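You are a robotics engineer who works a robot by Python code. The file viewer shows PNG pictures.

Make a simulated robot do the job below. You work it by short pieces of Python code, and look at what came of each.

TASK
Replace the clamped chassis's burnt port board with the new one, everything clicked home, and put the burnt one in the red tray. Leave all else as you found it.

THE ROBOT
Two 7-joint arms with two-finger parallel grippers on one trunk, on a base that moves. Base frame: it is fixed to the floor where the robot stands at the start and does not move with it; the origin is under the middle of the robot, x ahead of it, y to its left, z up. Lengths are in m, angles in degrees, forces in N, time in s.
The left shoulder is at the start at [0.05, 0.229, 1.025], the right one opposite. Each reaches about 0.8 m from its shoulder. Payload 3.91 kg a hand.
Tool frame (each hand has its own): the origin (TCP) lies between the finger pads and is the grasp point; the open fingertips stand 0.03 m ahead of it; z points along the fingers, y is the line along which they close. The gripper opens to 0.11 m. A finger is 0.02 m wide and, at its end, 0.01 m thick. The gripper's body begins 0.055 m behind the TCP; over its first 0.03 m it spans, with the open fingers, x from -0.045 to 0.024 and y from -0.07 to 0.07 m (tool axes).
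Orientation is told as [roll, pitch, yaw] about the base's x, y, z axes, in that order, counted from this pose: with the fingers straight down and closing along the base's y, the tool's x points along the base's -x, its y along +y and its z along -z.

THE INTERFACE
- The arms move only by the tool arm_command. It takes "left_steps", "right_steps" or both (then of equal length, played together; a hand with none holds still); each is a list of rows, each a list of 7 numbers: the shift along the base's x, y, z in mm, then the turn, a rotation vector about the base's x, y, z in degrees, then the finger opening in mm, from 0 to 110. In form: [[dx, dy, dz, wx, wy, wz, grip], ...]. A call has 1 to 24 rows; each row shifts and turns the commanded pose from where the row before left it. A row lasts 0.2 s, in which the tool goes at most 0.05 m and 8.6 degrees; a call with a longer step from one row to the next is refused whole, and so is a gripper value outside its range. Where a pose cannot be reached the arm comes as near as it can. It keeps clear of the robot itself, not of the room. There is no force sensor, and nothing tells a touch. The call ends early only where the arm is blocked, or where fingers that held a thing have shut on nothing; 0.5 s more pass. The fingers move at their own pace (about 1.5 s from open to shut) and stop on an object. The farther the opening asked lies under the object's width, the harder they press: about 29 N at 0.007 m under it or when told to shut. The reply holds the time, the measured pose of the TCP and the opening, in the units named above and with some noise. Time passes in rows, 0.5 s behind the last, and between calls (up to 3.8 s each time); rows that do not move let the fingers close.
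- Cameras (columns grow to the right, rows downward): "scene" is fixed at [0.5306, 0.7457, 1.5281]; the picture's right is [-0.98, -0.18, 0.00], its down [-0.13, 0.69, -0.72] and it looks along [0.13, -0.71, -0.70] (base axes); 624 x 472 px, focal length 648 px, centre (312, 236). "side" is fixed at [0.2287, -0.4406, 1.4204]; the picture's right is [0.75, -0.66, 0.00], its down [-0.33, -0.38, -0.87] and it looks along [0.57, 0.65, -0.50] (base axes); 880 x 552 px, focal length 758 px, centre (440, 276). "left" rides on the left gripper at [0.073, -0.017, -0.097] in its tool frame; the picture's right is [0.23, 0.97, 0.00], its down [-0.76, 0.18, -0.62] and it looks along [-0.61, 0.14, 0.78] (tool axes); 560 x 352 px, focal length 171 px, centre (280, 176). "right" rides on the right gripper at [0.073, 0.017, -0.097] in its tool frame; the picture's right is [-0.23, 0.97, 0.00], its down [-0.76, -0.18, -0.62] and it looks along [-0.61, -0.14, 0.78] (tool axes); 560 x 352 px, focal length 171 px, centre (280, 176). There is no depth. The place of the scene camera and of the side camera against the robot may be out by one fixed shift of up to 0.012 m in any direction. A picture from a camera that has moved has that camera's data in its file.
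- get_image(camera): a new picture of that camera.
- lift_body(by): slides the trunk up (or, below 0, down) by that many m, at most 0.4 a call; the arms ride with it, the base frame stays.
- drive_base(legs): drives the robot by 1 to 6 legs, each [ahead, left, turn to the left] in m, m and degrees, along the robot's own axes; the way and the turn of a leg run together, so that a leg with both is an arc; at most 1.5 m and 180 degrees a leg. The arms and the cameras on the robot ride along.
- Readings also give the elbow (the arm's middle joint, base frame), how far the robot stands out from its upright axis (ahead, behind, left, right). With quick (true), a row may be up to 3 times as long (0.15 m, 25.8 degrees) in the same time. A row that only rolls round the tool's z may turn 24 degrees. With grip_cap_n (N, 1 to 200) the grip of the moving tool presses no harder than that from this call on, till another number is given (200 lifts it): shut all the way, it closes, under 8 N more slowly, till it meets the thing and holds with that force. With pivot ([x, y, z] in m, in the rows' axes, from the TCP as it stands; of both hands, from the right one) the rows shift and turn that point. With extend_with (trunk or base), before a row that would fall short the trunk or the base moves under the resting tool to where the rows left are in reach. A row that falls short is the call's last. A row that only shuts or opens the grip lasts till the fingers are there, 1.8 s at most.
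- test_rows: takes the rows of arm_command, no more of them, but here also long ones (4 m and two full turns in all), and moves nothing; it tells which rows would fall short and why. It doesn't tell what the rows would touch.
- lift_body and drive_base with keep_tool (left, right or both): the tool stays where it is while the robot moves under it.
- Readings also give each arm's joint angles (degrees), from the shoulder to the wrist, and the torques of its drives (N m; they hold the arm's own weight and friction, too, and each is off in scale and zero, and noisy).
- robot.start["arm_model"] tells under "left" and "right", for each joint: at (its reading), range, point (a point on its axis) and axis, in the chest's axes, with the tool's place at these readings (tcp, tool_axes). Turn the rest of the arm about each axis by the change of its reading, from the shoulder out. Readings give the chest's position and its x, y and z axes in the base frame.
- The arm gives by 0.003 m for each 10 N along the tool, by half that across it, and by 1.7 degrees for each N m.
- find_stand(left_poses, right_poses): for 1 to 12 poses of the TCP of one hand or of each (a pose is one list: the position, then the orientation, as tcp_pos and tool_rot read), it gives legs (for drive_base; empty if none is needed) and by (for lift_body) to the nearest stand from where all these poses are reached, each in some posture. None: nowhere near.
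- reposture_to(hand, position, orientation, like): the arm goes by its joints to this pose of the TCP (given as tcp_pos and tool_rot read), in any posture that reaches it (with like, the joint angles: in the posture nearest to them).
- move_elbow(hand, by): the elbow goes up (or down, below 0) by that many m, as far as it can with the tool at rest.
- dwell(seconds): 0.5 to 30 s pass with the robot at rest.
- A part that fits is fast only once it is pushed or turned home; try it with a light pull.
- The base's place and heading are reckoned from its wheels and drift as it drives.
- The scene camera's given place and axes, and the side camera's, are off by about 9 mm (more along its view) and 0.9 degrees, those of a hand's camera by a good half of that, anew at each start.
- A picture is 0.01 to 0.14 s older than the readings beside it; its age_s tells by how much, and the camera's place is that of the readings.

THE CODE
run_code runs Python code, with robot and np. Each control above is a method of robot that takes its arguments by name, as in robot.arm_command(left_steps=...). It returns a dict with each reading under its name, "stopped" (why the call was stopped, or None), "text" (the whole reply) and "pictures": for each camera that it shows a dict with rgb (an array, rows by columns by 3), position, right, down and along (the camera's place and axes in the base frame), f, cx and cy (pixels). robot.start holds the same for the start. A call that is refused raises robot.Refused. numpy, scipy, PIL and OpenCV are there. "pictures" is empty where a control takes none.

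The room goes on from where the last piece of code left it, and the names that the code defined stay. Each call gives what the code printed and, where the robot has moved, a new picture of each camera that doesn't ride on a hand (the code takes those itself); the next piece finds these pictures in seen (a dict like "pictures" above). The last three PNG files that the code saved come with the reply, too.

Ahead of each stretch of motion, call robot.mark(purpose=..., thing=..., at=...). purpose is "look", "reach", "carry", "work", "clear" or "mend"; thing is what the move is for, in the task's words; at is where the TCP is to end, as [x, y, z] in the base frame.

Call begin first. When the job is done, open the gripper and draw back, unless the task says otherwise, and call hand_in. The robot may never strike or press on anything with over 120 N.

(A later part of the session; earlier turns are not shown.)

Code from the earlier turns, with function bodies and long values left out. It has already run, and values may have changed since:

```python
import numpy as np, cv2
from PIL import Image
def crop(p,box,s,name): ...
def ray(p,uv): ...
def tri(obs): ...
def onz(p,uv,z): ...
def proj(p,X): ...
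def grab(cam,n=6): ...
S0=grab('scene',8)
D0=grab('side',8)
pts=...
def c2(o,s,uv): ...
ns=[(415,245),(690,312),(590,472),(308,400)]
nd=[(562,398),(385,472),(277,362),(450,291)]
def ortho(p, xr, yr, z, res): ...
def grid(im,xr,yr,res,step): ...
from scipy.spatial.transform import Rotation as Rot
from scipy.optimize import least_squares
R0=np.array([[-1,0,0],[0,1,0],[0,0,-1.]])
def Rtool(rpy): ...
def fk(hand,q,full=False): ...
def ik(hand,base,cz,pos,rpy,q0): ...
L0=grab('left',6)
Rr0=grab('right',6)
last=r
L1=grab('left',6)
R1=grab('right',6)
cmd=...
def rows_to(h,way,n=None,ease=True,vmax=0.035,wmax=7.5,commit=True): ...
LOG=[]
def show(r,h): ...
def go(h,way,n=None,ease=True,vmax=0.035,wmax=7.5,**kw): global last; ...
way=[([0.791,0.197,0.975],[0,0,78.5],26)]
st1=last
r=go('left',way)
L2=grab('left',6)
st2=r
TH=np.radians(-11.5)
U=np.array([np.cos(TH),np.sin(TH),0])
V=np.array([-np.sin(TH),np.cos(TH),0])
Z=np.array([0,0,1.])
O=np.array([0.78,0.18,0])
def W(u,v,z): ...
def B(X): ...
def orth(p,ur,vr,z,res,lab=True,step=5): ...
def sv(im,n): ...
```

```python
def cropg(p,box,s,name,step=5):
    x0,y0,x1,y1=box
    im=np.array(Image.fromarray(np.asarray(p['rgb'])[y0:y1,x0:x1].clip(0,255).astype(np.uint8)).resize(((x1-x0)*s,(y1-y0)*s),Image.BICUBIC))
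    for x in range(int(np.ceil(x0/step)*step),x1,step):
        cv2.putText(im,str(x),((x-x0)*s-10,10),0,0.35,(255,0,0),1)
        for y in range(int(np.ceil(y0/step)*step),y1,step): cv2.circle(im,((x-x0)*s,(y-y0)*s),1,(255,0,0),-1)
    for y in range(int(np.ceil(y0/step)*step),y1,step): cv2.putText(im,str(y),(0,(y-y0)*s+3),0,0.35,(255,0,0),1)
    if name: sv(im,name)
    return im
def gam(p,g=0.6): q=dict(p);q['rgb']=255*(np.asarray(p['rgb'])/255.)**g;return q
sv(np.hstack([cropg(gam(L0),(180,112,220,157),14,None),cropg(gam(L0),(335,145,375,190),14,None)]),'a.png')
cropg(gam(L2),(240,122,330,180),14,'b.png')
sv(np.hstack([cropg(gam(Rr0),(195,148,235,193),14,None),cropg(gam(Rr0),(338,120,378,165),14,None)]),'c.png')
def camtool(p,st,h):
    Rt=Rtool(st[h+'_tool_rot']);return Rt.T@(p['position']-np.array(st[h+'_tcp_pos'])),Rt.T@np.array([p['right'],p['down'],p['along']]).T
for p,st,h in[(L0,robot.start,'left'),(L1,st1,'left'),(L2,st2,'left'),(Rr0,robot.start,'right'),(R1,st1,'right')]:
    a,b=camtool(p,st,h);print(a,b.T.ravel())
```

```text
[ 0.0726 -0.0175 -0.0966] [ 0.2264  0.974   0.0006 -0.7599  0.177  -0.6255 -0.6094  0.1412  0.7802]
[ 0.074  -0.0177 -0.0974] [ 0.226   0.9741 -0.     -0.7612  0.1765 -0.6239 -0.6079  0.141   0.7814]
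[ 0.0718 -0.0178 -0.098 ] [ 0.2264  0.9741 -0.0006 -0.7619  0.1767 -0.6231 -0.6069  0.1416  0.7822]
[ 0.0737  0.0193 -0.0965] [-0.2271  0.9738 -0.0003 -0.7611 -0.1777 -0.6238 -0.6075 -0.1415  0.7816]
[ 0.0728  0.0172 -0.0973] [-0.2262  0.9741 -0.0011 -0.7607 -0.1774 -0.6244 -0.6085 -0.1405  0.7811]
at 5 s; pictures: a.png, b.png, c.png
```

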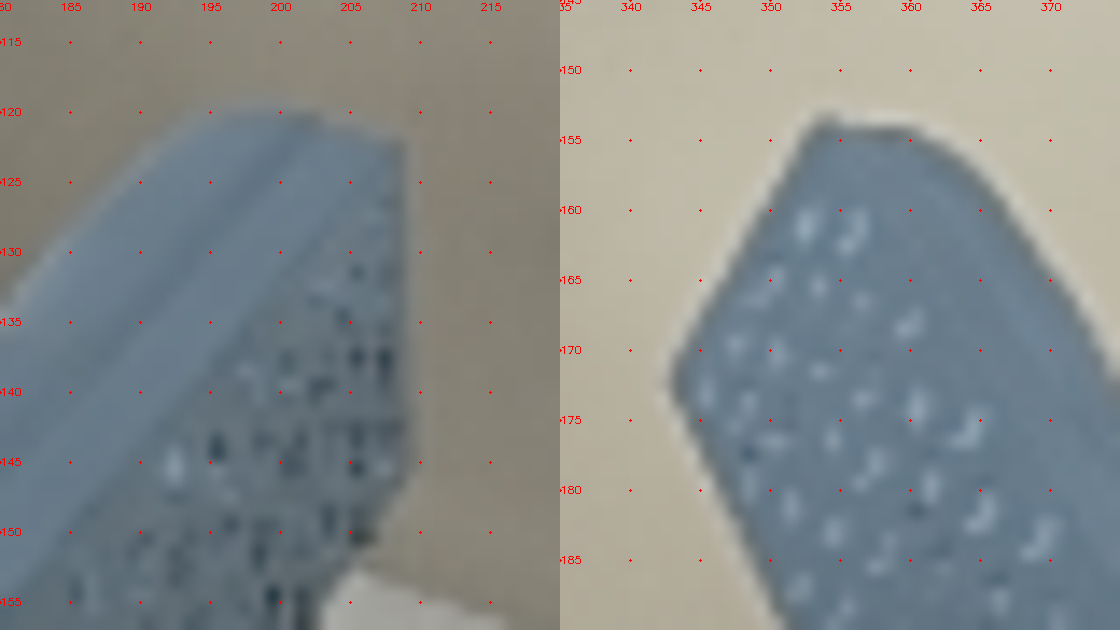

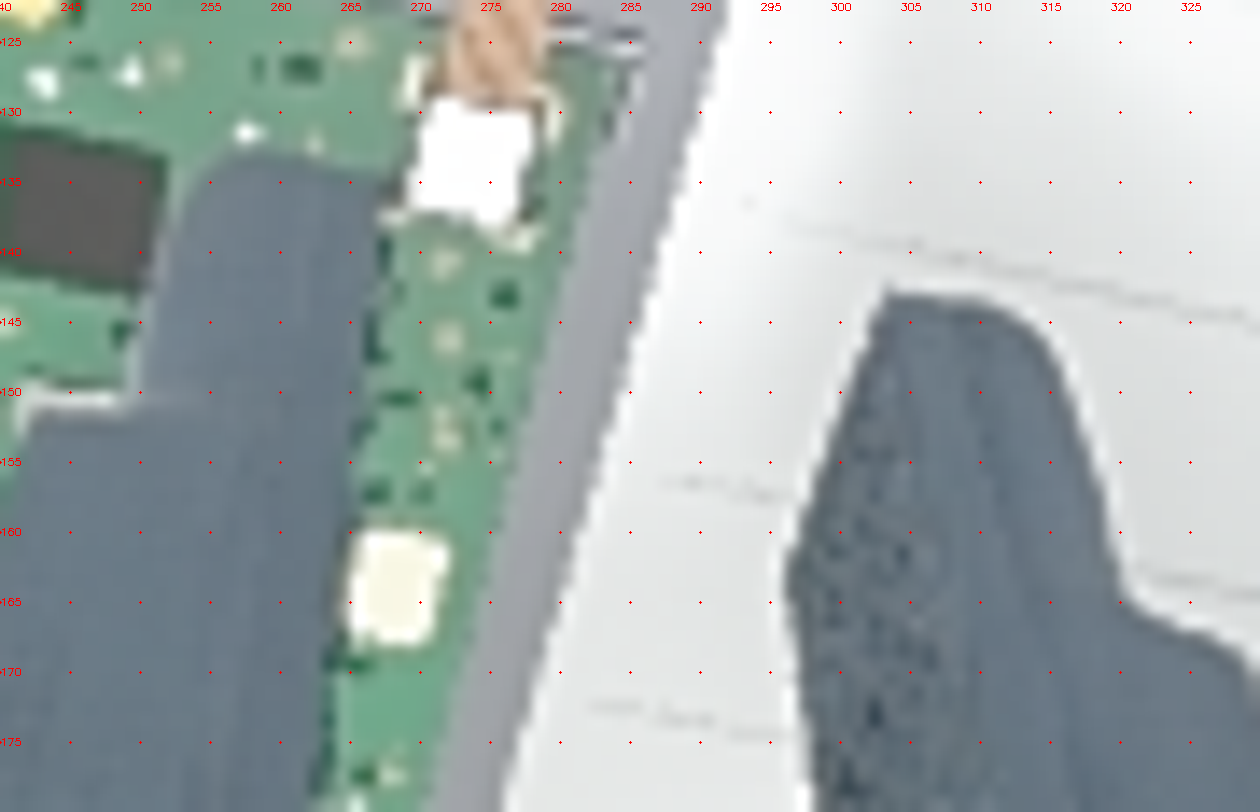

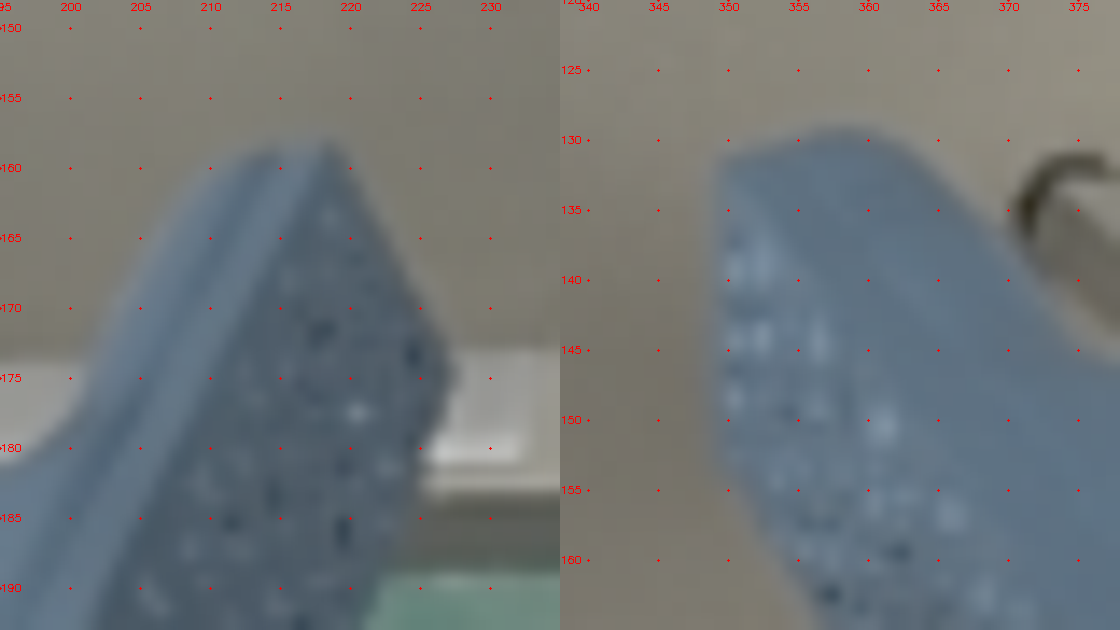

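```python
def orthon(M): u,s,v=np.linalg.svd(M);return u@v
NOM={'left':(np.array([0.073,-0.017,-0.097]),orthon(np.array([[0.2264,0.974,0],[-0.7612,0.177,-0.624],[-0.6078,0.1413,0.7814]]).T)),
     'right':(np.array([0.073,0.017,-0.097]),orthon(np.array([[-0.2264,0.974,0],[-0.7612,-0.177,-0.624],[-0.6078,-0.1413,0.7814]]).T))}
VIEWS={'S0':(S0,None,'scene'),'D0':(D0,None,'side'),'L1':(L1,st1,'left'),'L2':(L2,st2,'left'),'R1':(R1,st1,'right')}
OBS={}
def add(view,o,s,sig=0.5,**kw):
    for k,uv in kw.items(): OBS[(view,k)]=(np.array(c2(o,s,uv)),sig)
add('L1',(0,0),3,lens=(464,367),portconn=(432,294),mainconn=(546,340),clamp=(315,179),gold1=(531,399),gold2=(764,414),wconn=(641,372),spw=(395,126),spg=(394,57),b1=(468,265),b2=(469,38),b3=(794,401),b4=(860,246),red=(857,366),coin=(816,438),clamp2=(891,424),w2=(737,466))
add('L2',(100,0),4,lens=(597,372),portconn=(736,348),mainconn=(694,534),clamp=(924,195),gold1=(567,485),gold2=(650,790),wconn=(673,656),spw=(990,369),spg=(1068,388),b1=(790,415),b2=(1066,484),b3=(677,812),red=(741,865))
add('R1',(0,0),3,spw=(1138,362),spg=(1152,324),wconn=(1264,447),b2=(1198,294),b3=(1397,423),b4=(1489,287),b1=(1152,427),red=(1470,375),coin=(1414,441),w2=(1329,488),nconn=(852,402),nusb=(821,382),nchip=(849,373))
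add('S0',(140,210),7,lens=(258,315),portconn=(435,316),mainconn=(305,492),clamp=(661,212),gold1=(154,423),wconn=(197,665),spw=(740,371),spg=(840,401),b1=(485,402),b2=(864,517))
add('D0',(370,240),7,lens=(675,386),portconn=(566,466),mainconn=(432,347),clamp=(528,592),gold1=(612,320),gold2=(148,122),wconn=(314,254),spw=(295,587),spg=(188,622),b1=(441,476),b3=(70,122),coin=(87,52),w2=(316,81))
add('S0',(255,160),14,nconn=(388,377),nusb=(565,292),nchip=(548,406),n1=ns[0],n2=ns[1],n3=ns[2],n4=ns[3])
add('D0',(440,350),7,nconn=(441,325),nusb=(436,409),nchip=(342,368),n1=nd[0],n2=nd[1],n3=nd[2],n4=nd[3])
add('R1',(0,0),3,n1=(816,413),n2=(812,360),n3=(861,358),n4=(862,412))
# finger corners: hand, side(+-y), near(+x)/far, width, uv
FING=[('left',-1,1,.110,(208.8,122.2)),('left',-1,-1,.110,(209.3,146)),('left',1,1,.110,(353.5,153.2)),('left',1,-1,.110,(342.6,172.2)),
      ('left',-1,1,.026,(267.3,135)),('left',1,1,.026,(303.2,142.8)),('left',1,-1,.026,(296,163)),
      ('right',-1,1,.110,(219,158)),('right',-1,-1,.110,(227.7,175)),('right',1,1,.110,(349.3,131.3)),('right',1,-1,.110,(349,152.5))]
def mk(p,pos,R):
    q=dict(p);q['position']=pos;q['right'],q['down'],q['along']=R.T;return q
def solve(verbose=True):
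    global CAL,PT,CV,FG
    names=sorted({k for v,k in OBS if sum(1 for vv,kk in OBS if kk==k)>1})
    X0=np.array([tri([(VIEWS[v][0],OBS[(v,k)][0]) for v in VIEWS if (v,k) in OBS])[0] for k in names])
    vs=list(VIEWS)
    def unpack(x):
        cal={h:(NOM[h][0]+x[6*i:6*i+3]/1000,Rot.from_rotvec(np.radians(x[6*i+3:6*i+6])).as_matrix()@NOM[h][1]) for i,h in enumerate(('left','right'))}
        fg=x[12:15];cv={}
        for i,v in enumerate(vs):
            p,st,h=VIEWS[v];d=x[15+6*i:21+6*i];dR=Rot.from_rotvec(np.radians(d[3:])).as_matrix()
            if st is None: cv[v]=mk(p,p['position']+d[:3]/1000,dR@np.array([p['right'],p['down'],p['along']]).T)
            else:
                Rt=dR@Rtool(st[h+'_tool_rot']);T=np.array(st[h+'_tcp_pos'])+d[:3]/1000
                cv[v]=mk(p,T+Rt@cal[h][0],Rt@cal[h][1]);cv[v]['T']=T;cv[v]['Rt']=Rt
        X=X0+x[15+6*len(vs):].reshape(-1,3)/1000
        return cal,fg,cv,dict(zip(names,X))
    keys=[k for k in OBS if k[1] in names]
    def res(x):
        cal,fg,cv,X=unpack(x);r=[]
        for v,k in keys: r+=list((proj(cv[v],X[k])-OBS[(v,k)][0])/OBS[(v,k)][1])
        for h,sy,sx,w,uv in FING:
            r+=list((proj(mk(L0,*cal[h]),np.array([sx*(0.01+fg[0]/1000),sy*(w/2+fg[1]/1000),0.03+fg[2]/1000]))-uv)/0.4)
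        r+=list(x[:12]/np.tile([3,3,3,.35,.35,.35],2))+list(fg/[0.6,0.5,0.4])
        for i,v in enumerate(vs):
            r+=list(x[15+6*i:21+6*i]/([8,8,8,.7,.7,.7] if VIEWS[v][1] is None else [.4,.4,.4,.1,.1,.1]))
        return np.array(r)
    s=least_squares(res,np.zeros(15+6*len(vs)+3*len(names)),loss='soft_l1',f_scale=2)
    CAL,FG,CV,PT=unpack(s.x);sd=np.sqrt(np.diag(np.linalg.inv(s.jac.T@s.jac)))
    if verbose:
        print('cal',s.x[:15].round(2),'\nsd ',sd[:15].round(2))
        for i,v in enumerate(vs): print(v,s.x[15+6*i:21+6*i].round(2))
        rr=s.fun[:2*len(keys)].reshape(-1,2);print('rms',np.sqrt((rr**2).mean()),[(k,e.round(1)) for k,e in zip(keys,rr) if np.abs(e).max()>2]);print('fing',s.fun[2*len(keys):2*len(keys)+2*len(FING)].round(1))
        for i,k in enumerate(names): print(k,B(PT[k]).round(2),sd[15+6*len(vs)+3*i:][:3].round(2))
solve()
```

```text
cal [-7.51 -0.77  9.22 -0.2  -0.01 -0.06  4.12 -1.83 -0.87  0.04  0.09 -0.13 -0.29  0.85 -0.1 ] 
sd  [0.65 0.47 0.71 0.16 0.24 0.12 0.69 0.52 0.76 0.16 0.23 0.13 0.12 0.21 0.4 ]
S0 [-4.49  1.73 -5.27  0.17  0.26  0.44]
D0 [ 0.19  1.63 -5.8  -0.63  0.38 -0.54]
L1 [-0.05  0.05 -0.25  0.04  0.01 -0.01]
L2 [ 0.05  0.02  0.23  0.01  0.   -0.  ]
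R1 [ 0.02 -0.07  0.04  0.01 -0.01 -0.01]
rms 0.43194397791142275 []
fing [-0.2  0.3  0.2  0.6 -0.2  0.1 -0.3 -0.3  0.4 -0.3  0.1 -0.7 -0.   0.2 -0.4  0.4  0.4 -0.   0.3  0.2 -0.2 -0.8]
b1 [ -6.22   1.67 874.25] [0.55 0.57 1.17]
b2 [-87.1    0.91 873.82] [0.63 0.6  1.09]
b3 [ -5.95 158.77 873.8 ] [0.74 0.87 1.53]
b4 [-86.33 158.65 873.19] [0.71 0.88 1.74]
clamp [-18.73 -49.7  882.97] [0.55 0.54 1.14]
coin [  7.77 177.45 876.86] [1.02 1.02 1.72]
gold1 [ 49.23  32.53 875.38] [0.59 0.59 1.3 ]
gold2 [  6.65 146.69 875.44] [0.75 0.85 1.5 ]
lens [ 44.21   1.49 877.86] [0.56 0.56 1.28]
mainconn [ 12.2   37.93 877.53] [0.56 0.59 1.21]
n1 [ -21.51 -214.12  873.64] [0.98 0.77 1.59]
n2 [ -55.04 -214.79  873.87] [0.93 0.77 1.57]
n3 [ -55.57 -185.36  874.07] [0.88 0.74 1.49]
n4 [ -22.   -184.54  874.05] [0.93 0.74 1.51]
nchip [ -47.73 -192.49  875.06] [0.9  0.74 1.51]
nconn [ -28.54 -191.11  874.45] [0.93 0.74 1.52]
nusb [ -42.29 -209.59  876.82] [0.94 0.76 1.55]
portconn [ 12.14 -11.65 877.91] [0.54 0.54 1.2 ]
red [-37.93 180.15 877.21] [0.73 0.96 1.64]
spg [-71.62 -21.56 877.76] [0.58 0.56 1.04]
spw [-50.09 -21.69 878.22] [0.56 0.55 1.08]
w2 [ 44.06 143.29 876.17] [1.05 0.91 1.64]
wconn [  9.98  81.91 876.08] [0.59 0.61 1.24]
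at 5 s; pictures: none, as the robot has not moved
```

```python
robot.mark(purpose='reach',thing='flex cable on the burnt port board',at=list(map(float,W(12.2,12.5,905))))
r=go('left',[(W(12.2,12.2,935),[0,0,78.4],18)],vmax=0.02)
L3=grab('left',6);st3=r;D3=grab('side',4)
cropg(L3,(170,20,440,230),5,'a.png',10)
cropg(D3,(400,230,500,340),9,'b.png',10)
```

```text
left t 6.8 stopped None | cmd [0.7944 0.1895 0.935 ] pos [0.7962, 0.1896, 0.9353] rot [0.3, 0.0, 78.5] w 0.0175 
   q [110.9, 23.0, -100.6, 88.6, 109.4, -88.6, 142.1] tau [14.03, 0.16, 5.6, -1.39, -0.1, 0.04, 0.03] chest [0.3221, 0.117, 1.026]
at 7 s; pictures: scene, side, a.png, b.png
```

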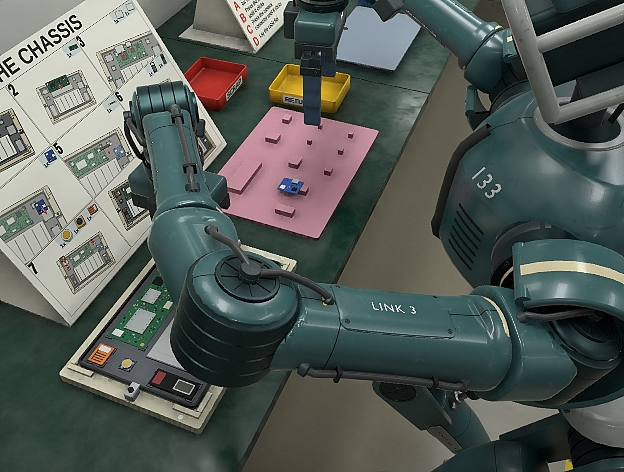

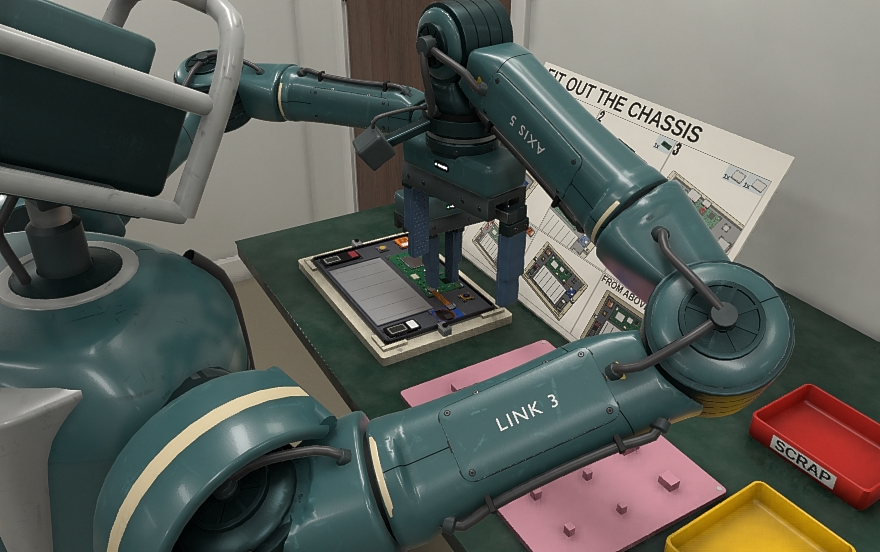

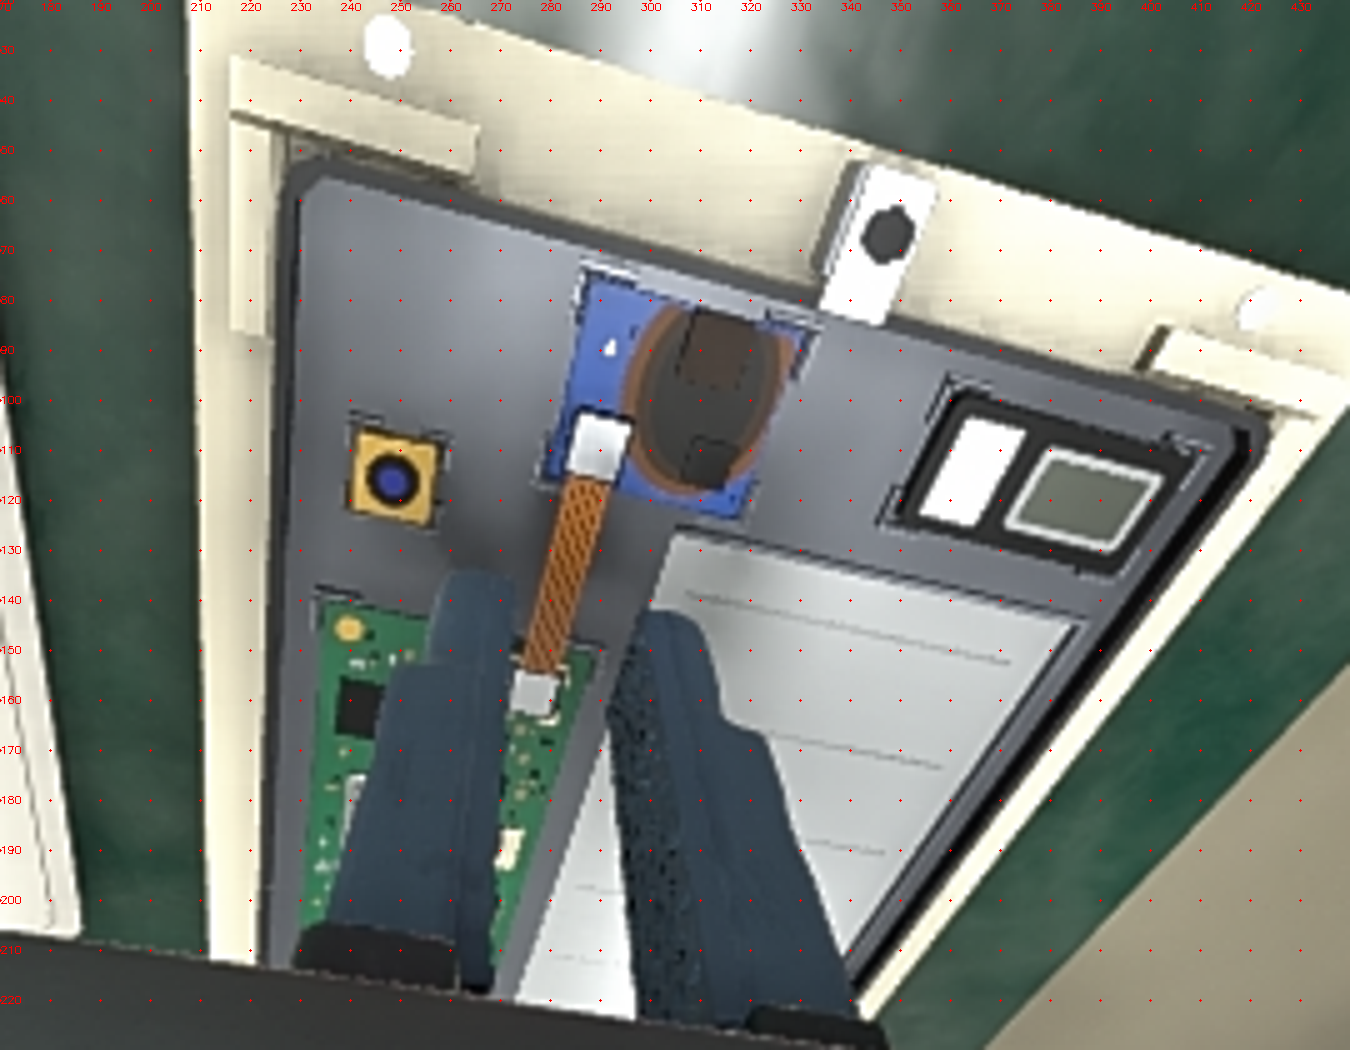

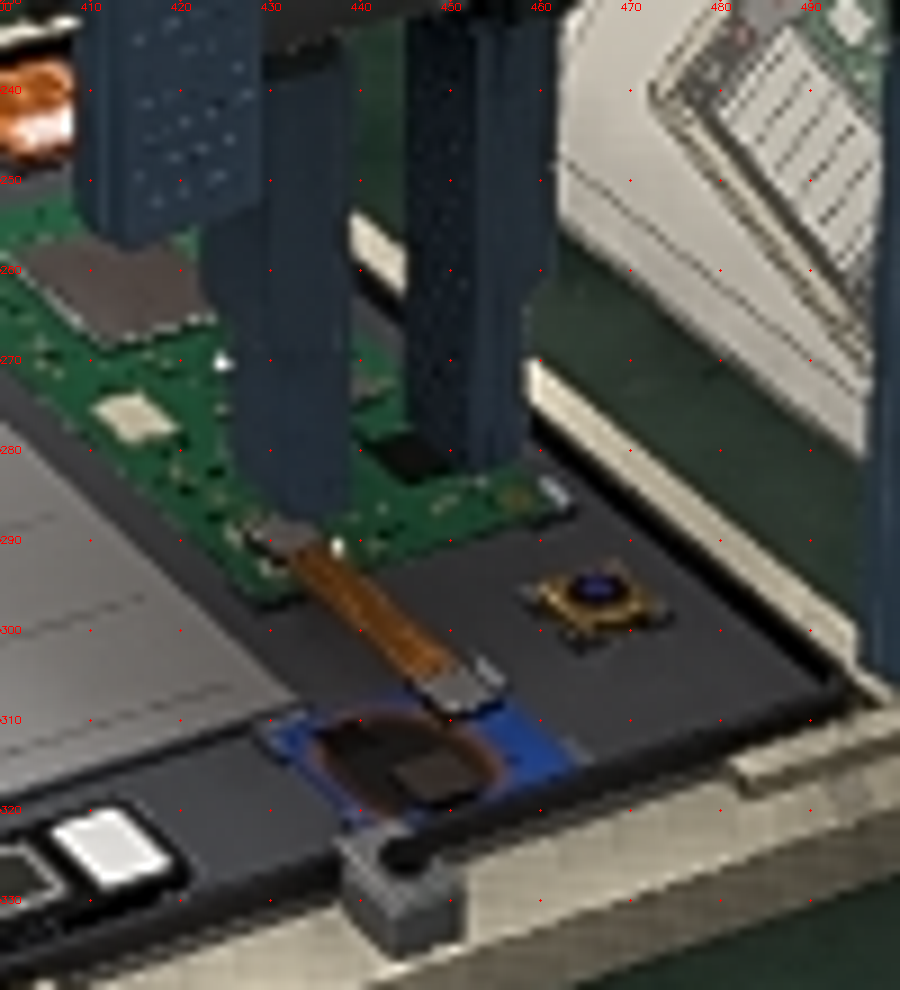

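```python
def fkw(st,h):
    T,R=fk(h,st[h+'_joint angles']);return T+[0.32,0.118,1.025],Rot.from_matrix(R@R0.T).as_euler('xyz',degrees=True)
for st,p,c in[(st1,L1,None),(st2,L2,LOG[0][1]['p']),(st3,L3,LOG[1][1]['p'])]:
    print(fkw(st,'left'),st['left_tcp_pos'],p['position']-Rtool(st['left_tool_rot'])@NOM['left'][0],c)
add('L3',(170,20),5,lens=(392,481),portconn=(598,447),mainconn=(534,694),clamp=(887,234),gold1=(349,628),spw=(972,471),spg=(1084,499),b1=(673,533),b2=(1074,622))
FING+= [('left',1,1,.018,c2((170,20),5,(638,611))),('left',1,-1,.018,c2((170,20),5,(608,705))),('left',-1,1,.018,c2((170,20),5,(515,578)))]
def fuse(st,p,h,off=np.zeros(3)):
    a=np.array(st[h+'_tcp_pos']);b=p['position']-Rtool(st[h+'_tool_rot'])@NOM[h][0]
    return (a+b)/2
VIEWS['L3']=(L3,st3,'left')
RAW={'L1':(L1,st1,'left'),'L2':(L2,st2,'left'),'L3':(L3,st3,'left'),'R1':(R1,st1,'right')}
def refuse():
    for h in('left','right'):
        ks=[k for k in RAW if RAW[k][2]==h]
        off=np.mean([fuse(RAW[k][1],RAW[k][0],h)-fkw(RAW[k][1],h)[0] for k in ks],0)
        for k in ks:
            p,st,_=RAW[k];a=fuse(st,p,h);b=fkw(st,h)[0]+off
            Rc=orthon(np.array([p['right'],p['down'],p['along']]).T)@NOM[h][1].T
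            e=Rot.from_matrix(Rc@R0.T).as_euler('xyz',degrees=True)
            print(k,B(a).round(1),B(b).round(1),e.round(2),st[h+'_tool_rot'])
            VIEWS[k]=(p,{h+'_tcp_pos':0.35*a+0.65*b,h+'_tool_rot':(e+np.array(st[h+'_tool_rot']))/2},h)
refuse();solve()
```

```text
(array([0.7515, 0.3512, 1.0411]), array([ 0.0129,  0.074 , -0.0687])) [0.7518, 0.3507, 1.0416] [0.7508 0.35   1.042 ] None
(array([0.791 , 0.1978, 0.9747]), array([ 0.2337, -0.0341, 78.6195])) [0.7909, 0.1978, 0.9731] [0.7919 0.1988 0.9741] [0.791 0.197 0.975]
(array([0.795 , 0.1899, 0.9346]), array([ 0.2179,  0.0013, 78.5572])) [0.7962, 0.1896, 0.9353] [0.7954 0.1888 0.9346] [0.7944 0.1895 0.935 ]
L1 [ -62.1  161.2 1041.8] [ -61.6  161.8 1041.1] [ 0.    0.1  -0.03] [0.0, 0.1, 0.0]
L2 [  7.5  20.2 973.6] [  7.6  19.4 974.7] [ 0.22  0.07 78.6 ] [0.2, 0.0, 78.6]
L3 [ 13.6  12.2 934.9] [ 13.1  12.5 934.5] [ 0.28 -0.01 78.53] [0.3, 0.0, 78.5]
R1 [ -88.  -193.9 1077.8] [ -88.  -193.9 1077.8] [0.05 0.06 0.01] [0.0, 0.1, 0.0]
cal [-7.47 -0.59  9.57 -0.13 -0.14 -0.07  4.11 -1.99 -0.56 -0.01  0.03 -0.15 -0.39  0.75 -0.11] 
sd  [0.58 0.41 0.65 0.15 0.23 0.12 0.64 0.5  0.7  0.16 0.22 0.13 0.11 0.16 0.4 ]
S0 [-4.72  0.97 -5.22  0.21  0.18  0.44]
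D0 [ 0.    1.59 -7.27 -0.58  0.25 -0.52]
L1 [ 0.07  0.07 -0.06  0.02 -0.01  0.  ]
L2 [-0.03  0.07  0.04  0.    0.01  0.02]
R1 [ 0.05 -0.06  0.08  0.02 -0.01 -0.01]
L3 [-0.08 -0.08 -0.03 -0.01  0.01 -0.03]
rms 0.420126784376156 []
fing [-0.3  0.2  0.2 -0.  -0.2  0.3 -0.1 -0.5  0.6 -0.2 -0.3 -0.7 -0.2 -0.3 -0.3  0.5  0.3 -0.2  0.3  0.4 -0.2 -1.1  1.1 -1.9 -0.8  2.4 -0.4  1.1]
b1 [ -5.65   1.87 874.65] [0.43 0.47 0.99]
b2 [-86.68   1.28 874.48] [0.54 0.51 0.9 ]
b3 [ -5.78 158.71 874.91] [0.7  0.84 1.36]
b4 [-85.98 158.45 874.3 ] [0.68 0.85 1.59]
clamp [-18.33 -49.29 883.53] [0.45 0.43 0.97]
coin [  7.77 177.18 878.09] [0.98 0.98 1.54]
gold1 [ 49.53  32.89 876.26] [0.46 0.5  1.1 ]
gold2 [  6.81 146.7  876.52] [0.71 0.82 1.34]
lens [ 44.54   1.91 878.71] [0.43 0.46 1.09]
mainconn [ 12.38  38.27 878.42] [0.43 0.51 1.02]
n1 [ -21.08 -213.65  874.02] [0.94 0.72 1.48]
n2 [ -54.58 -214.34  874.19] [0.89 0.72 1.46]
n3 [ -55.12 -184.93  874.42] [0.84 0.69 1.37]
n4 [ -21.58 -184.1   874.47] [0.88 0.69 1.39]
nchip [ -47.29 -192.05  875.42] [0.86 0.7  1.4 ]
nconn [ -28.11 -190.67  874.84] [0.88 0.69 1.4 ]
nusb [ -41.84 -209.15  877.17] [0.89 0.71 1.44]
portconn [ 12.42 -11.24 878.69] [0.41 0.44 1.02]
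red [-37.72 179.93 878.42] [0.69 0.93 1.48]
spg [-71.21 -21.27 878.26] [0.51 0.47 0.87]
spw [-49.68 -21.39 878.74] [0.47 0.46 0.91]
w2 [ 44.08 143.22 877.31] [1.01 0.88 1.47]
wconn [ 10.26  82.17 876.93] [0.53 0.57 1.09]
at 7 s; pictures: none, as the robot has not moved
```

```python
r=go('left',[(W(11.8,12.4,906),None,None)],n=5)
L4=grab('left',6);st4=r;D4=grab('side',4)
print(B(fkw(r,'left')[0]))
cropg(gam(L4,0.8),(210,70,420,230),6,'a.png',10)
cropg(gam(D4,0.7),(410,260,490,335),12,'b.png',10)
```

```text
left t 8.1 stopped None | cmd [0.794  0.1898 0.906 ] pos [0.7951, 0.1904, 0.9051] rot [0.2, 0.0, 78.6] w 0.0175 
   q [108.1, 23.5, -101.9, 90.3, 106.8, -85.8, 143.0] tau [14.18, -0.78, 5.44, -1.83, -0.11, 0.06, -0.04] chest [0.322, 0.1171, 1.026]
[ 12.1957  13.6466 904.5853]
at 8 s; pictures: scene, side, a.png, b.png
```

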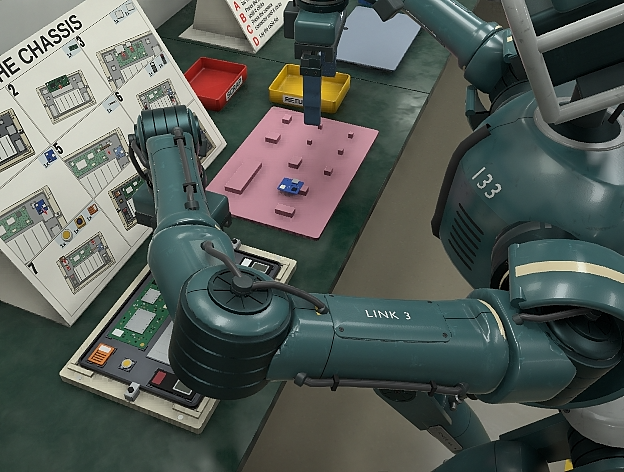

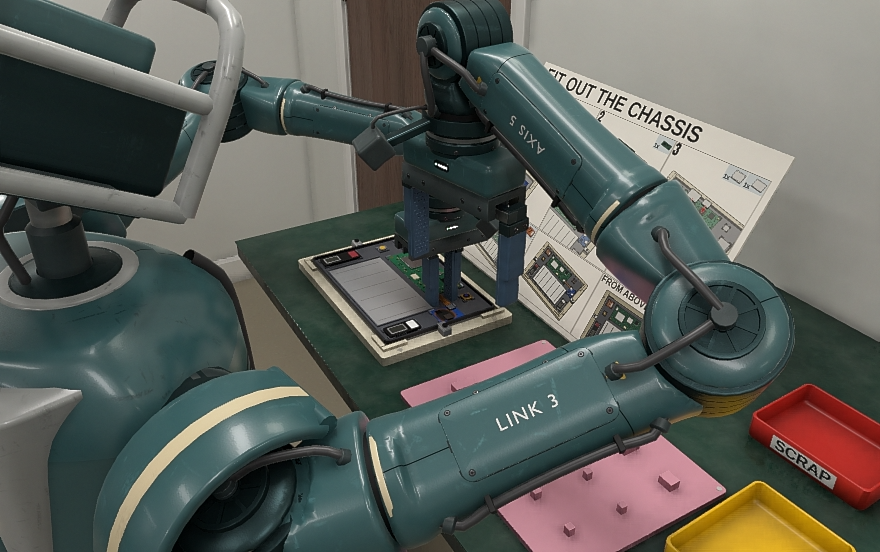

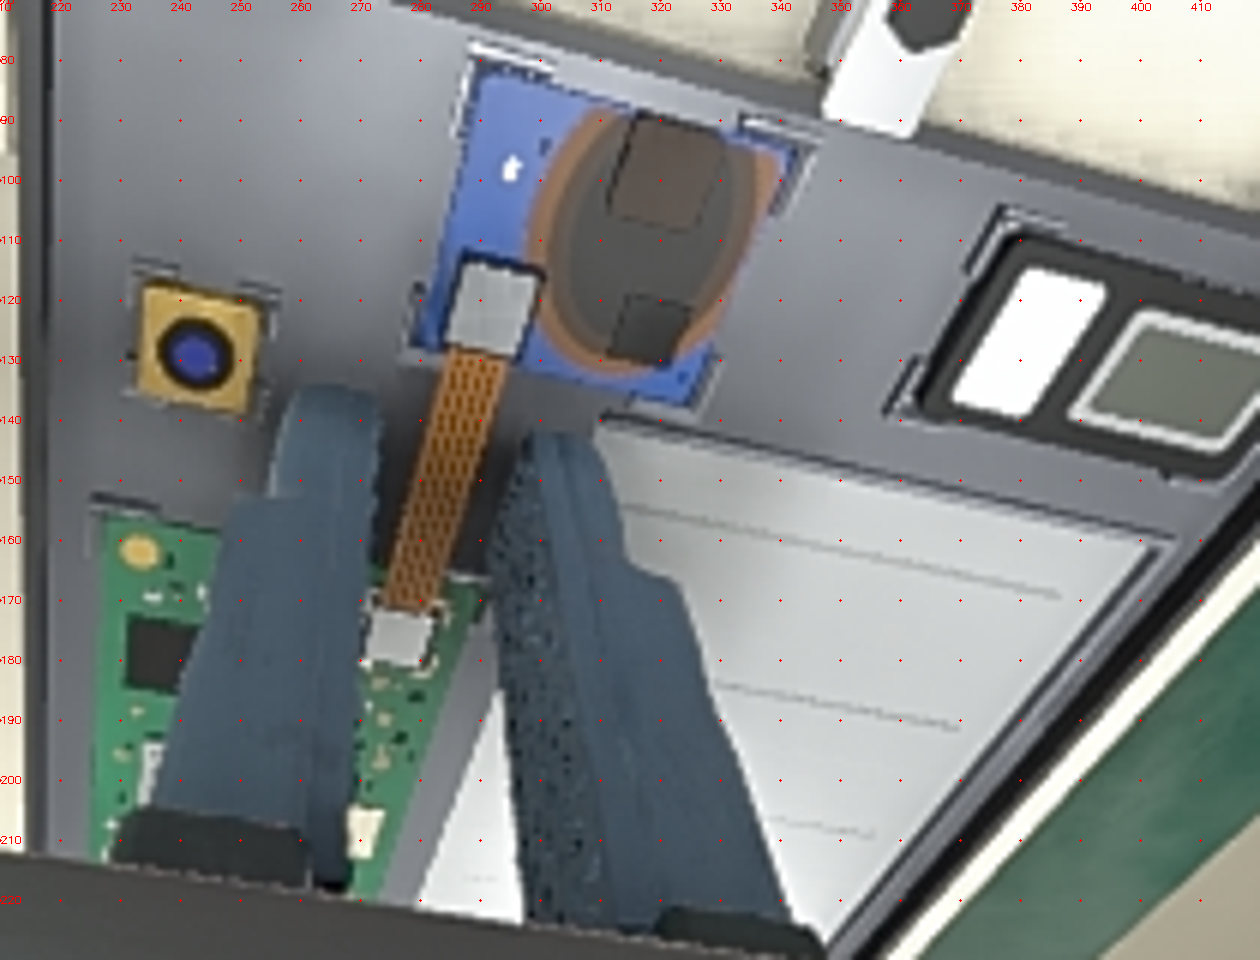

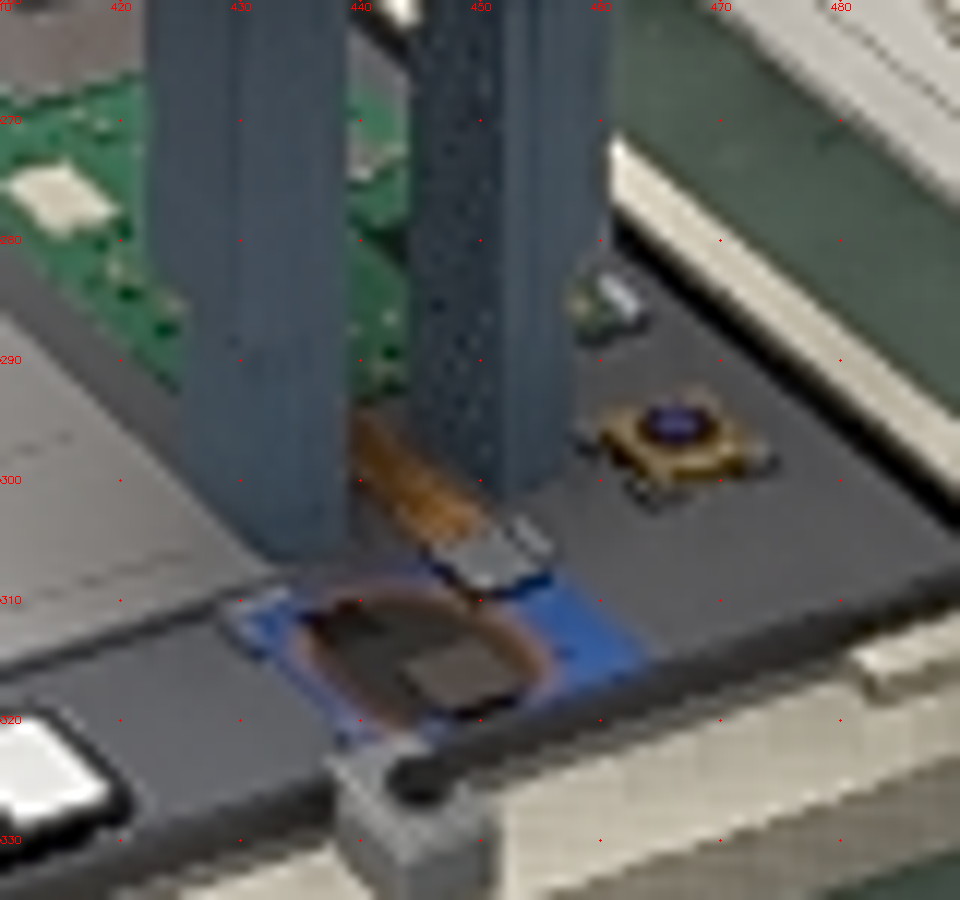

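```python
add('L4',(210,70),6,lens=(196,354),portconn=(492,309),mainconn=(399,638),gold1=(139,551),spw=(1030,342),b1=(603,424),b2=(1152,546))
RAW['L4']=(L4,st4,'left')
FING=[f for f in FING if f[3]!=.018]+[('left',1,1,.0175,(297.8,142.2)),('left',1,-1,.0175,(291.3,161.5)),('left',-1,1,.0175,(273,135.6))]
FIX=[('D0','L4',-1,1,.0175,(451.8,301.5)),('D0','L4',1,1,.0175,(439,305.8)),('D0','L3',-1,1,.0175,(452,282.6)),('D0','L3',1,1,.0175,(438.8,287))]
def solve(verbose=True,only=None):
    global CAL,PT,CV,FG
    names=sorted({k for v,k in OBS if sum(1 for vv,kk in OBS if kk==k)>1})
    X0=np.array([tri([(VIEWS[v][0],OBS[(v,k)][0]) for v in VIEWS if (v,k) in OBS])[0] if k not in PT else PT[k] for k in names])
    vs=list(VIEWS)
    def unpack(x):
        cal={h:(NOM[h][0]+x[6*i:6*i+3]/1000,Rot.from_rotvec(np.radians(x[6*i+3:6*i+6])).as_matrix()@NOM[h][1]) for i,h in enumerate(('left','right'))}
        fg=x[12:15];cv={}
        for i,v in enumerate(vs):
            p,st,h=VIEWS[v];d=x[15+6*i:21+6*i];dR=Rot.from_rotvec(np.radians(d[3:])).as_matrix()
            if st is None: cv[v]=mk(p,p['position']+d[:3]/1000,dR@np.array([p['right'],p['down'],p['along']]).T)
            else:
                Rt=dR@Rtool(st[h+'_tool_rot']);T=np.array(st[h+'_tcp_pos'])+d[:3]/1000
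                cv[v]=mk(p,T+Rt@cal[h][0],Rt@cal[h][1]);cv[v]['T']=T;cv[v]['Rt']=Rt
        X=X0+x[15+6*len(vs):].reshape(-1,3)/1000
        return cal,fg,cv,dict(zip(names,X))
    keys=[k for k in OBS if k[1] in names]
    def res(x):
        cal,fg,cv,X=unpack(x);r=[]
        cor=lambda sy,sx,w:np.array([sx*(0.01+fg[0]/1000),sy*(w/2+fg[1]/1000),0.03+fg[2]/1000])
        for v,k in keys: r+=list((proj(cv[v],X[k])-OBS[(v,k)][0])/OBS[(v,k)][1])
        for h,sy,sx,w,uv in FING: r+=list((proj(mk(L0,*cal[h]),cor(sy,sx,w))-uv)/0.4)
        for c,v,sy,sx,w,uv in FIX: r+=list((proj(cv[c],cv[v]['T']+cv[v]['Rt']@cor(sy,sx,w))-uv)/0.5)
        r+=list(x[:12]/np.tile([5,4,5,.35,.35,.35],2))+list(fg/[0.6,0.5,0.3])
        for i,v in enumerate(vs):
            r+=list(x[15+6*i:21+6*i]/([8,8,8,.7,.7,.7] if VIEWS[v][1] is None else [.4,.4,.4,.1,.1,.1]))
        return np.array(r)
    s=least_squares(res,np.zeros(15+6*len(vs)+3*len(names)),loss='soft_l1',f_scale=2)
    CAL,FG,CV,PT=unpack(s.x);sd=np.sqrt(np.diag(np.linalg.inv(s.jac.T@s.jac)))
    if verbose:
        print('cal',s.x[:15].round(2),'\nsd ',sd[:15].round(2))
        for i,v in enumerate(vs): print(v,s.x[15+6*i:21+6*i].round(2),B(CV[v]['T']).round(2) if 'T' in CV[v] else '')
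        rr=s.fun[:2*len(keys)].reshape(-1,2);print('rms',np.sqrt((rr**2).mean()),[(k,e.round(1)) for k,e in zip(keys,rr) if np.abs(e).max()>2]);print('fing',s.fun[2*len(keys):2*len(keys)+2*len(FING)+2*len(FIX)].round(1))
        for i,k in enumerate(names):
            if only is None or k in only: print(k,B(PT[k]).round(2),sd[15+6*len(vs)+3*i:][:3].round(2))
refuse();solve(only=['portconn','mainconn','b1','gold1','lens'])
sv(orth(gam(CV['L4'],.8),(-30,35),(-45,50),878,0.08),'a.png')
```

```text
L1 [ -62.1  161.2 1041.8] [ -61.6  161.7 1041.2] [ 0.    0.1  -0.03] [0.0, 0.1, 0.0]
L2 [  7.5  20.2 973.6] [  7.6  19.3 974.8] [ 0.22  0.07 78.6 ] [0.2, 0.0, 78.6]
L3 [ 13.6  12.2 934.9] [ 13.1  12.4 934.7] [ 0.28 -0.01 78.53] [0.3, 0.0, 78.5]
L4 [ 12.6  13.2 905. ] [ 12.6  13.3 904.6] [ 0.22 -0.08 78.58] [0.2, 0.0, 78.6]
R1 [ -88.  -193.9 1077.8] [ -88.  -193.9 1077.8] [0.05 0.06 0.01] [0.0, 0.1, 0.0]
cal [-7.29 -0.71  9.19 -0.16 -0.11 -0.08  4.46 -1.86 -0.89  0.03 -0.   -0.14 -0.33  0.94 -0.04] 
sd  [0.48 0.39 0.57 0.14 0.19 0.12 0.58 0.5  0.65 0.15 0.2  0.13 0.11 0.14 0.3 ]
S0 [-4.87  0.71 -5.14  0.2   0.18  0.44] 
D0 [ 0.79  1.05 -6.53 -0.54  0.35 -0.52] 
L1 [ 0.1   0.01 -0.05  0.01 -0.02 -0.  ] [ -61.68  161.57 1041.36]
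L2 [-0.13  0.07  0.01  0.    0.02  0.01] [  7.44  19.66 974.37]
R1 [ 0.04 -0.12  0.07  0.01 -0.01 -0.01] [ -87.92 -194.05 1077.9 ]
L3 [-0.26 -0.05 -0.21 -0.    0.01 -0.04] [ 13.06  12.23 934.55]
L4 [ 0.26  0.08  0.21 -0.    0.01  0.02] [ 12.83  13.4  904.98]
rms 0.4363541354045871 [(('R1', 'b1'), array([-2.2, -0.2]))]
fing [-0.3  0.1  0.1  0.1 -0.2  0.2 -0.2 -0.5  0.1 -0.4  0.2 -0.7  0.1 -0.1 -0.3  0.5  0.4 -0.2  0.3  0.3 -0.2 -1.   0.4 -2.  -0.4  1.2 -0.1  1.1 -0.9  0.1 -0.7
 -0.6  0.3  0.3  0.9 -0.9]
b1 [ -5.9    1.45 874.84] [0.36 0.4  0.71]
gold1 [ 49.45  32.65 876.48] [0.39 0.44 0.79]
lens [ 44.43   1.61 878.85] [0.36 0.39 0.79]
mainconn [ 12.2   37.99 878.64] [0.36 0.45 0.73]
portconn [ 12.29 -11.51 878.91] [0.34 0.37 0.73]
at 8 s; pictures: a.png
```

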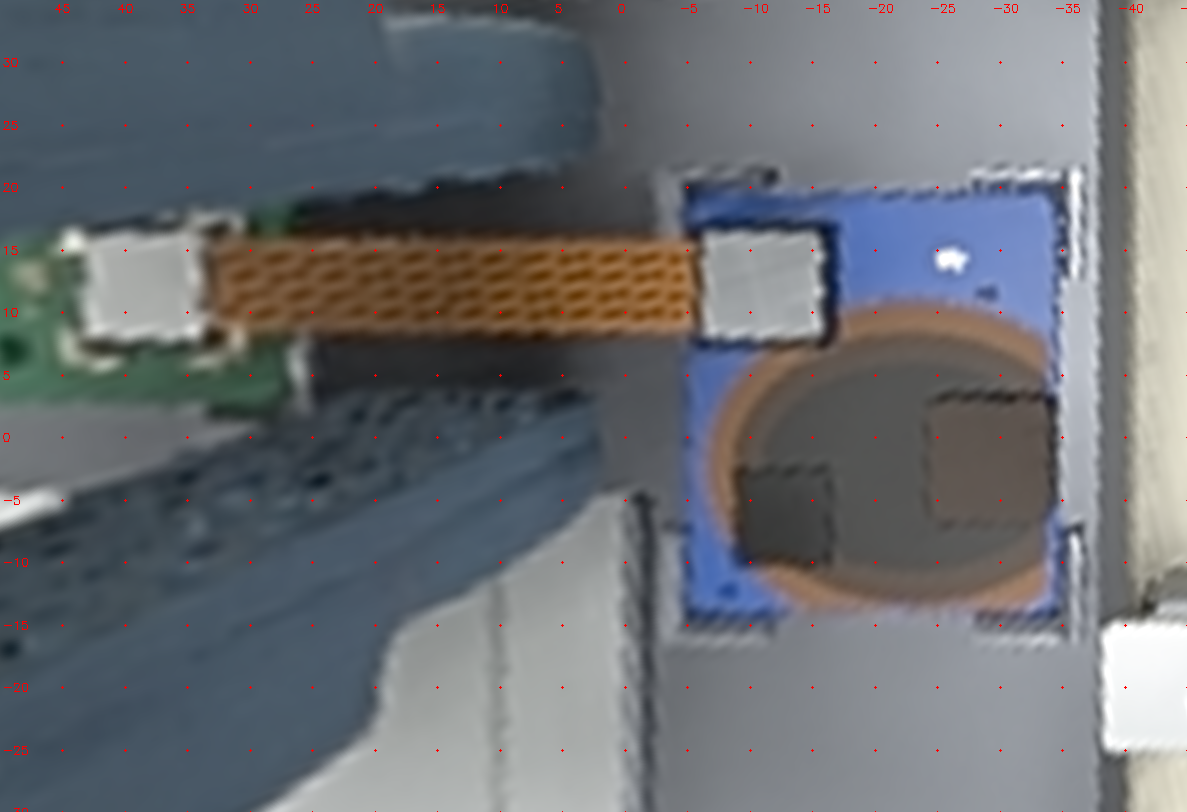

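```python
rows=rows_to('left',[(W(11.3,12.4,906),None,None)],n=1)+[[0,0,0,0,0,0,0]];cmd['left']['g']=0
r=robot.arm_command(left_steps=rows,grip_cap_n=25);show(r,'left');last=r
L5=grab('left',8);st5=r;D5=grab('side',4)
print(B(fkw(r,'left')[0]))
cropg(gam(L5,0.8),(240,70,360,200),8,'a.png',10)
```

```text
left t 9.1 stopped None | cmd [0.7935 0.1899 0.906 ] pos [0.7953, 0.1909, 0.9043] rot [0.1, 0.0, 78.6] w 0.0056 
   q [108.2, 23.5, -101.8, 90.5, 106.7, -85.8, 143.2] tau [13.78, -0.73, 5.84, -1.65, -0.06, -0.07, -0.07] chest [0.3221, 0.117, 1.026]
[ 11.8235  12.986  905.5552]
at 9 s; pictures: scene, side, a.png
```

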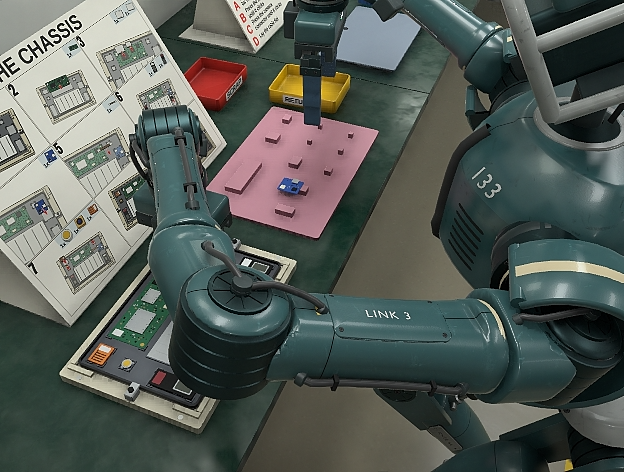

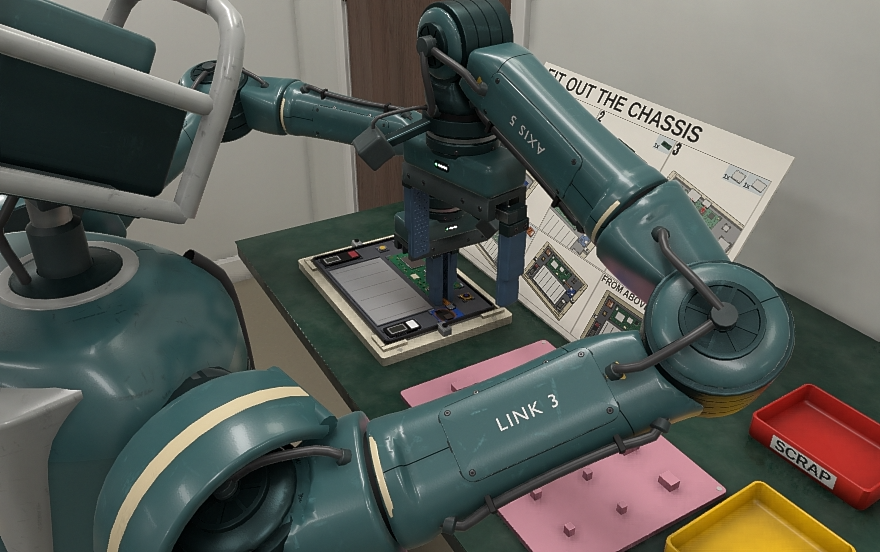

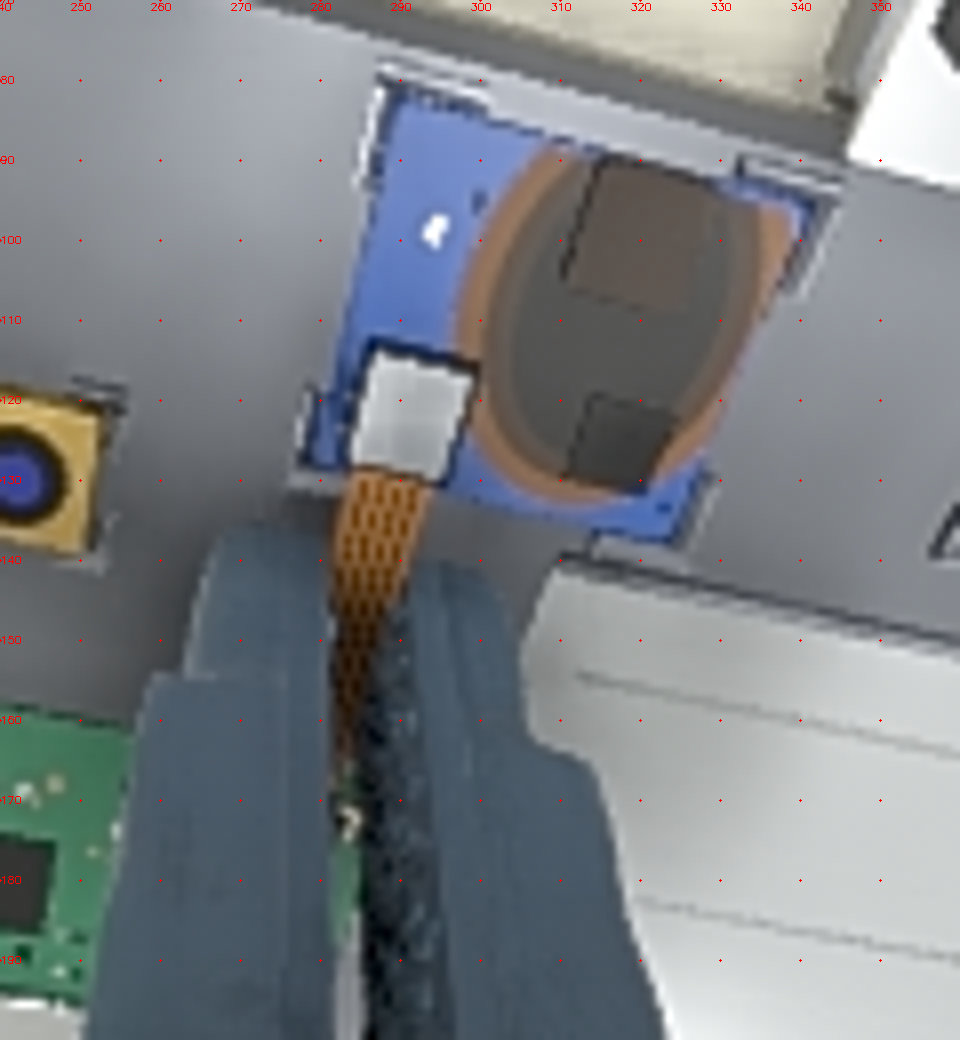

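```python
CABLE=cmd['left']['p'].copy()
robot.mark(purpose='work',thing='flex cable: unplug it',at=list(map(float,CABLE+Z*0.018)))
r=go('left',[(CABLE+Z*0.002,None,None)],n=2)
L6=grab('left',8);st6=r;print(B(fkw(r,'left')[0]))
r=go('left',[(CABLE+Z*0.018,None,None)],n=8,ease=False)
L7=grab('left',8);st7=r;D7=grab('side',4);print(B(fkw(r,'left')[0]))
sv(np.hstack([cropg(gam(p,0.8),(260,70,350,200),7,None,10) for p in (L6,L7)]),'a.png')
cropg(gam(D7,0.7),(410,260,490,335),12,'b.png',10)
```

```text
left t 9.6 stopped None | cmd [0.7935 0.1899 0.908 ] pos [0.7952, 0.1908, 0.9044] rot [0.1, -0.1, 78.6] w 0.0055 
   q [108.2, 23.6, -101.8, 90.6, 106.7, -85.8, 143.3] tau [15.95, -0.05, 7.2, -1.12, 0.45, -0.39, -0.02] chest [0.3225, 0.1171, 1.0259]
[ 11.4873  13.4052 905.4885]
left t 11.5 stopped None | cmd [0.7935 0.1899 0.924 ] pos [0.7937, 0.1899, 0.9224] rot [0.1, 0.0, 78.6] w 0.0055 
   q [109.6, 23.6, -100.6, 90.0, 108.0, -87.7, 142.9] tau [14.42, -0.43, 5.84, -1.77, -0.05, -0.03, -0.04] chest [0.322, 0.1171, 1.026]
[ 10.5357  13.3467 923.1794]
at 12 s; pictures: scene, side, a.png, b.png
```

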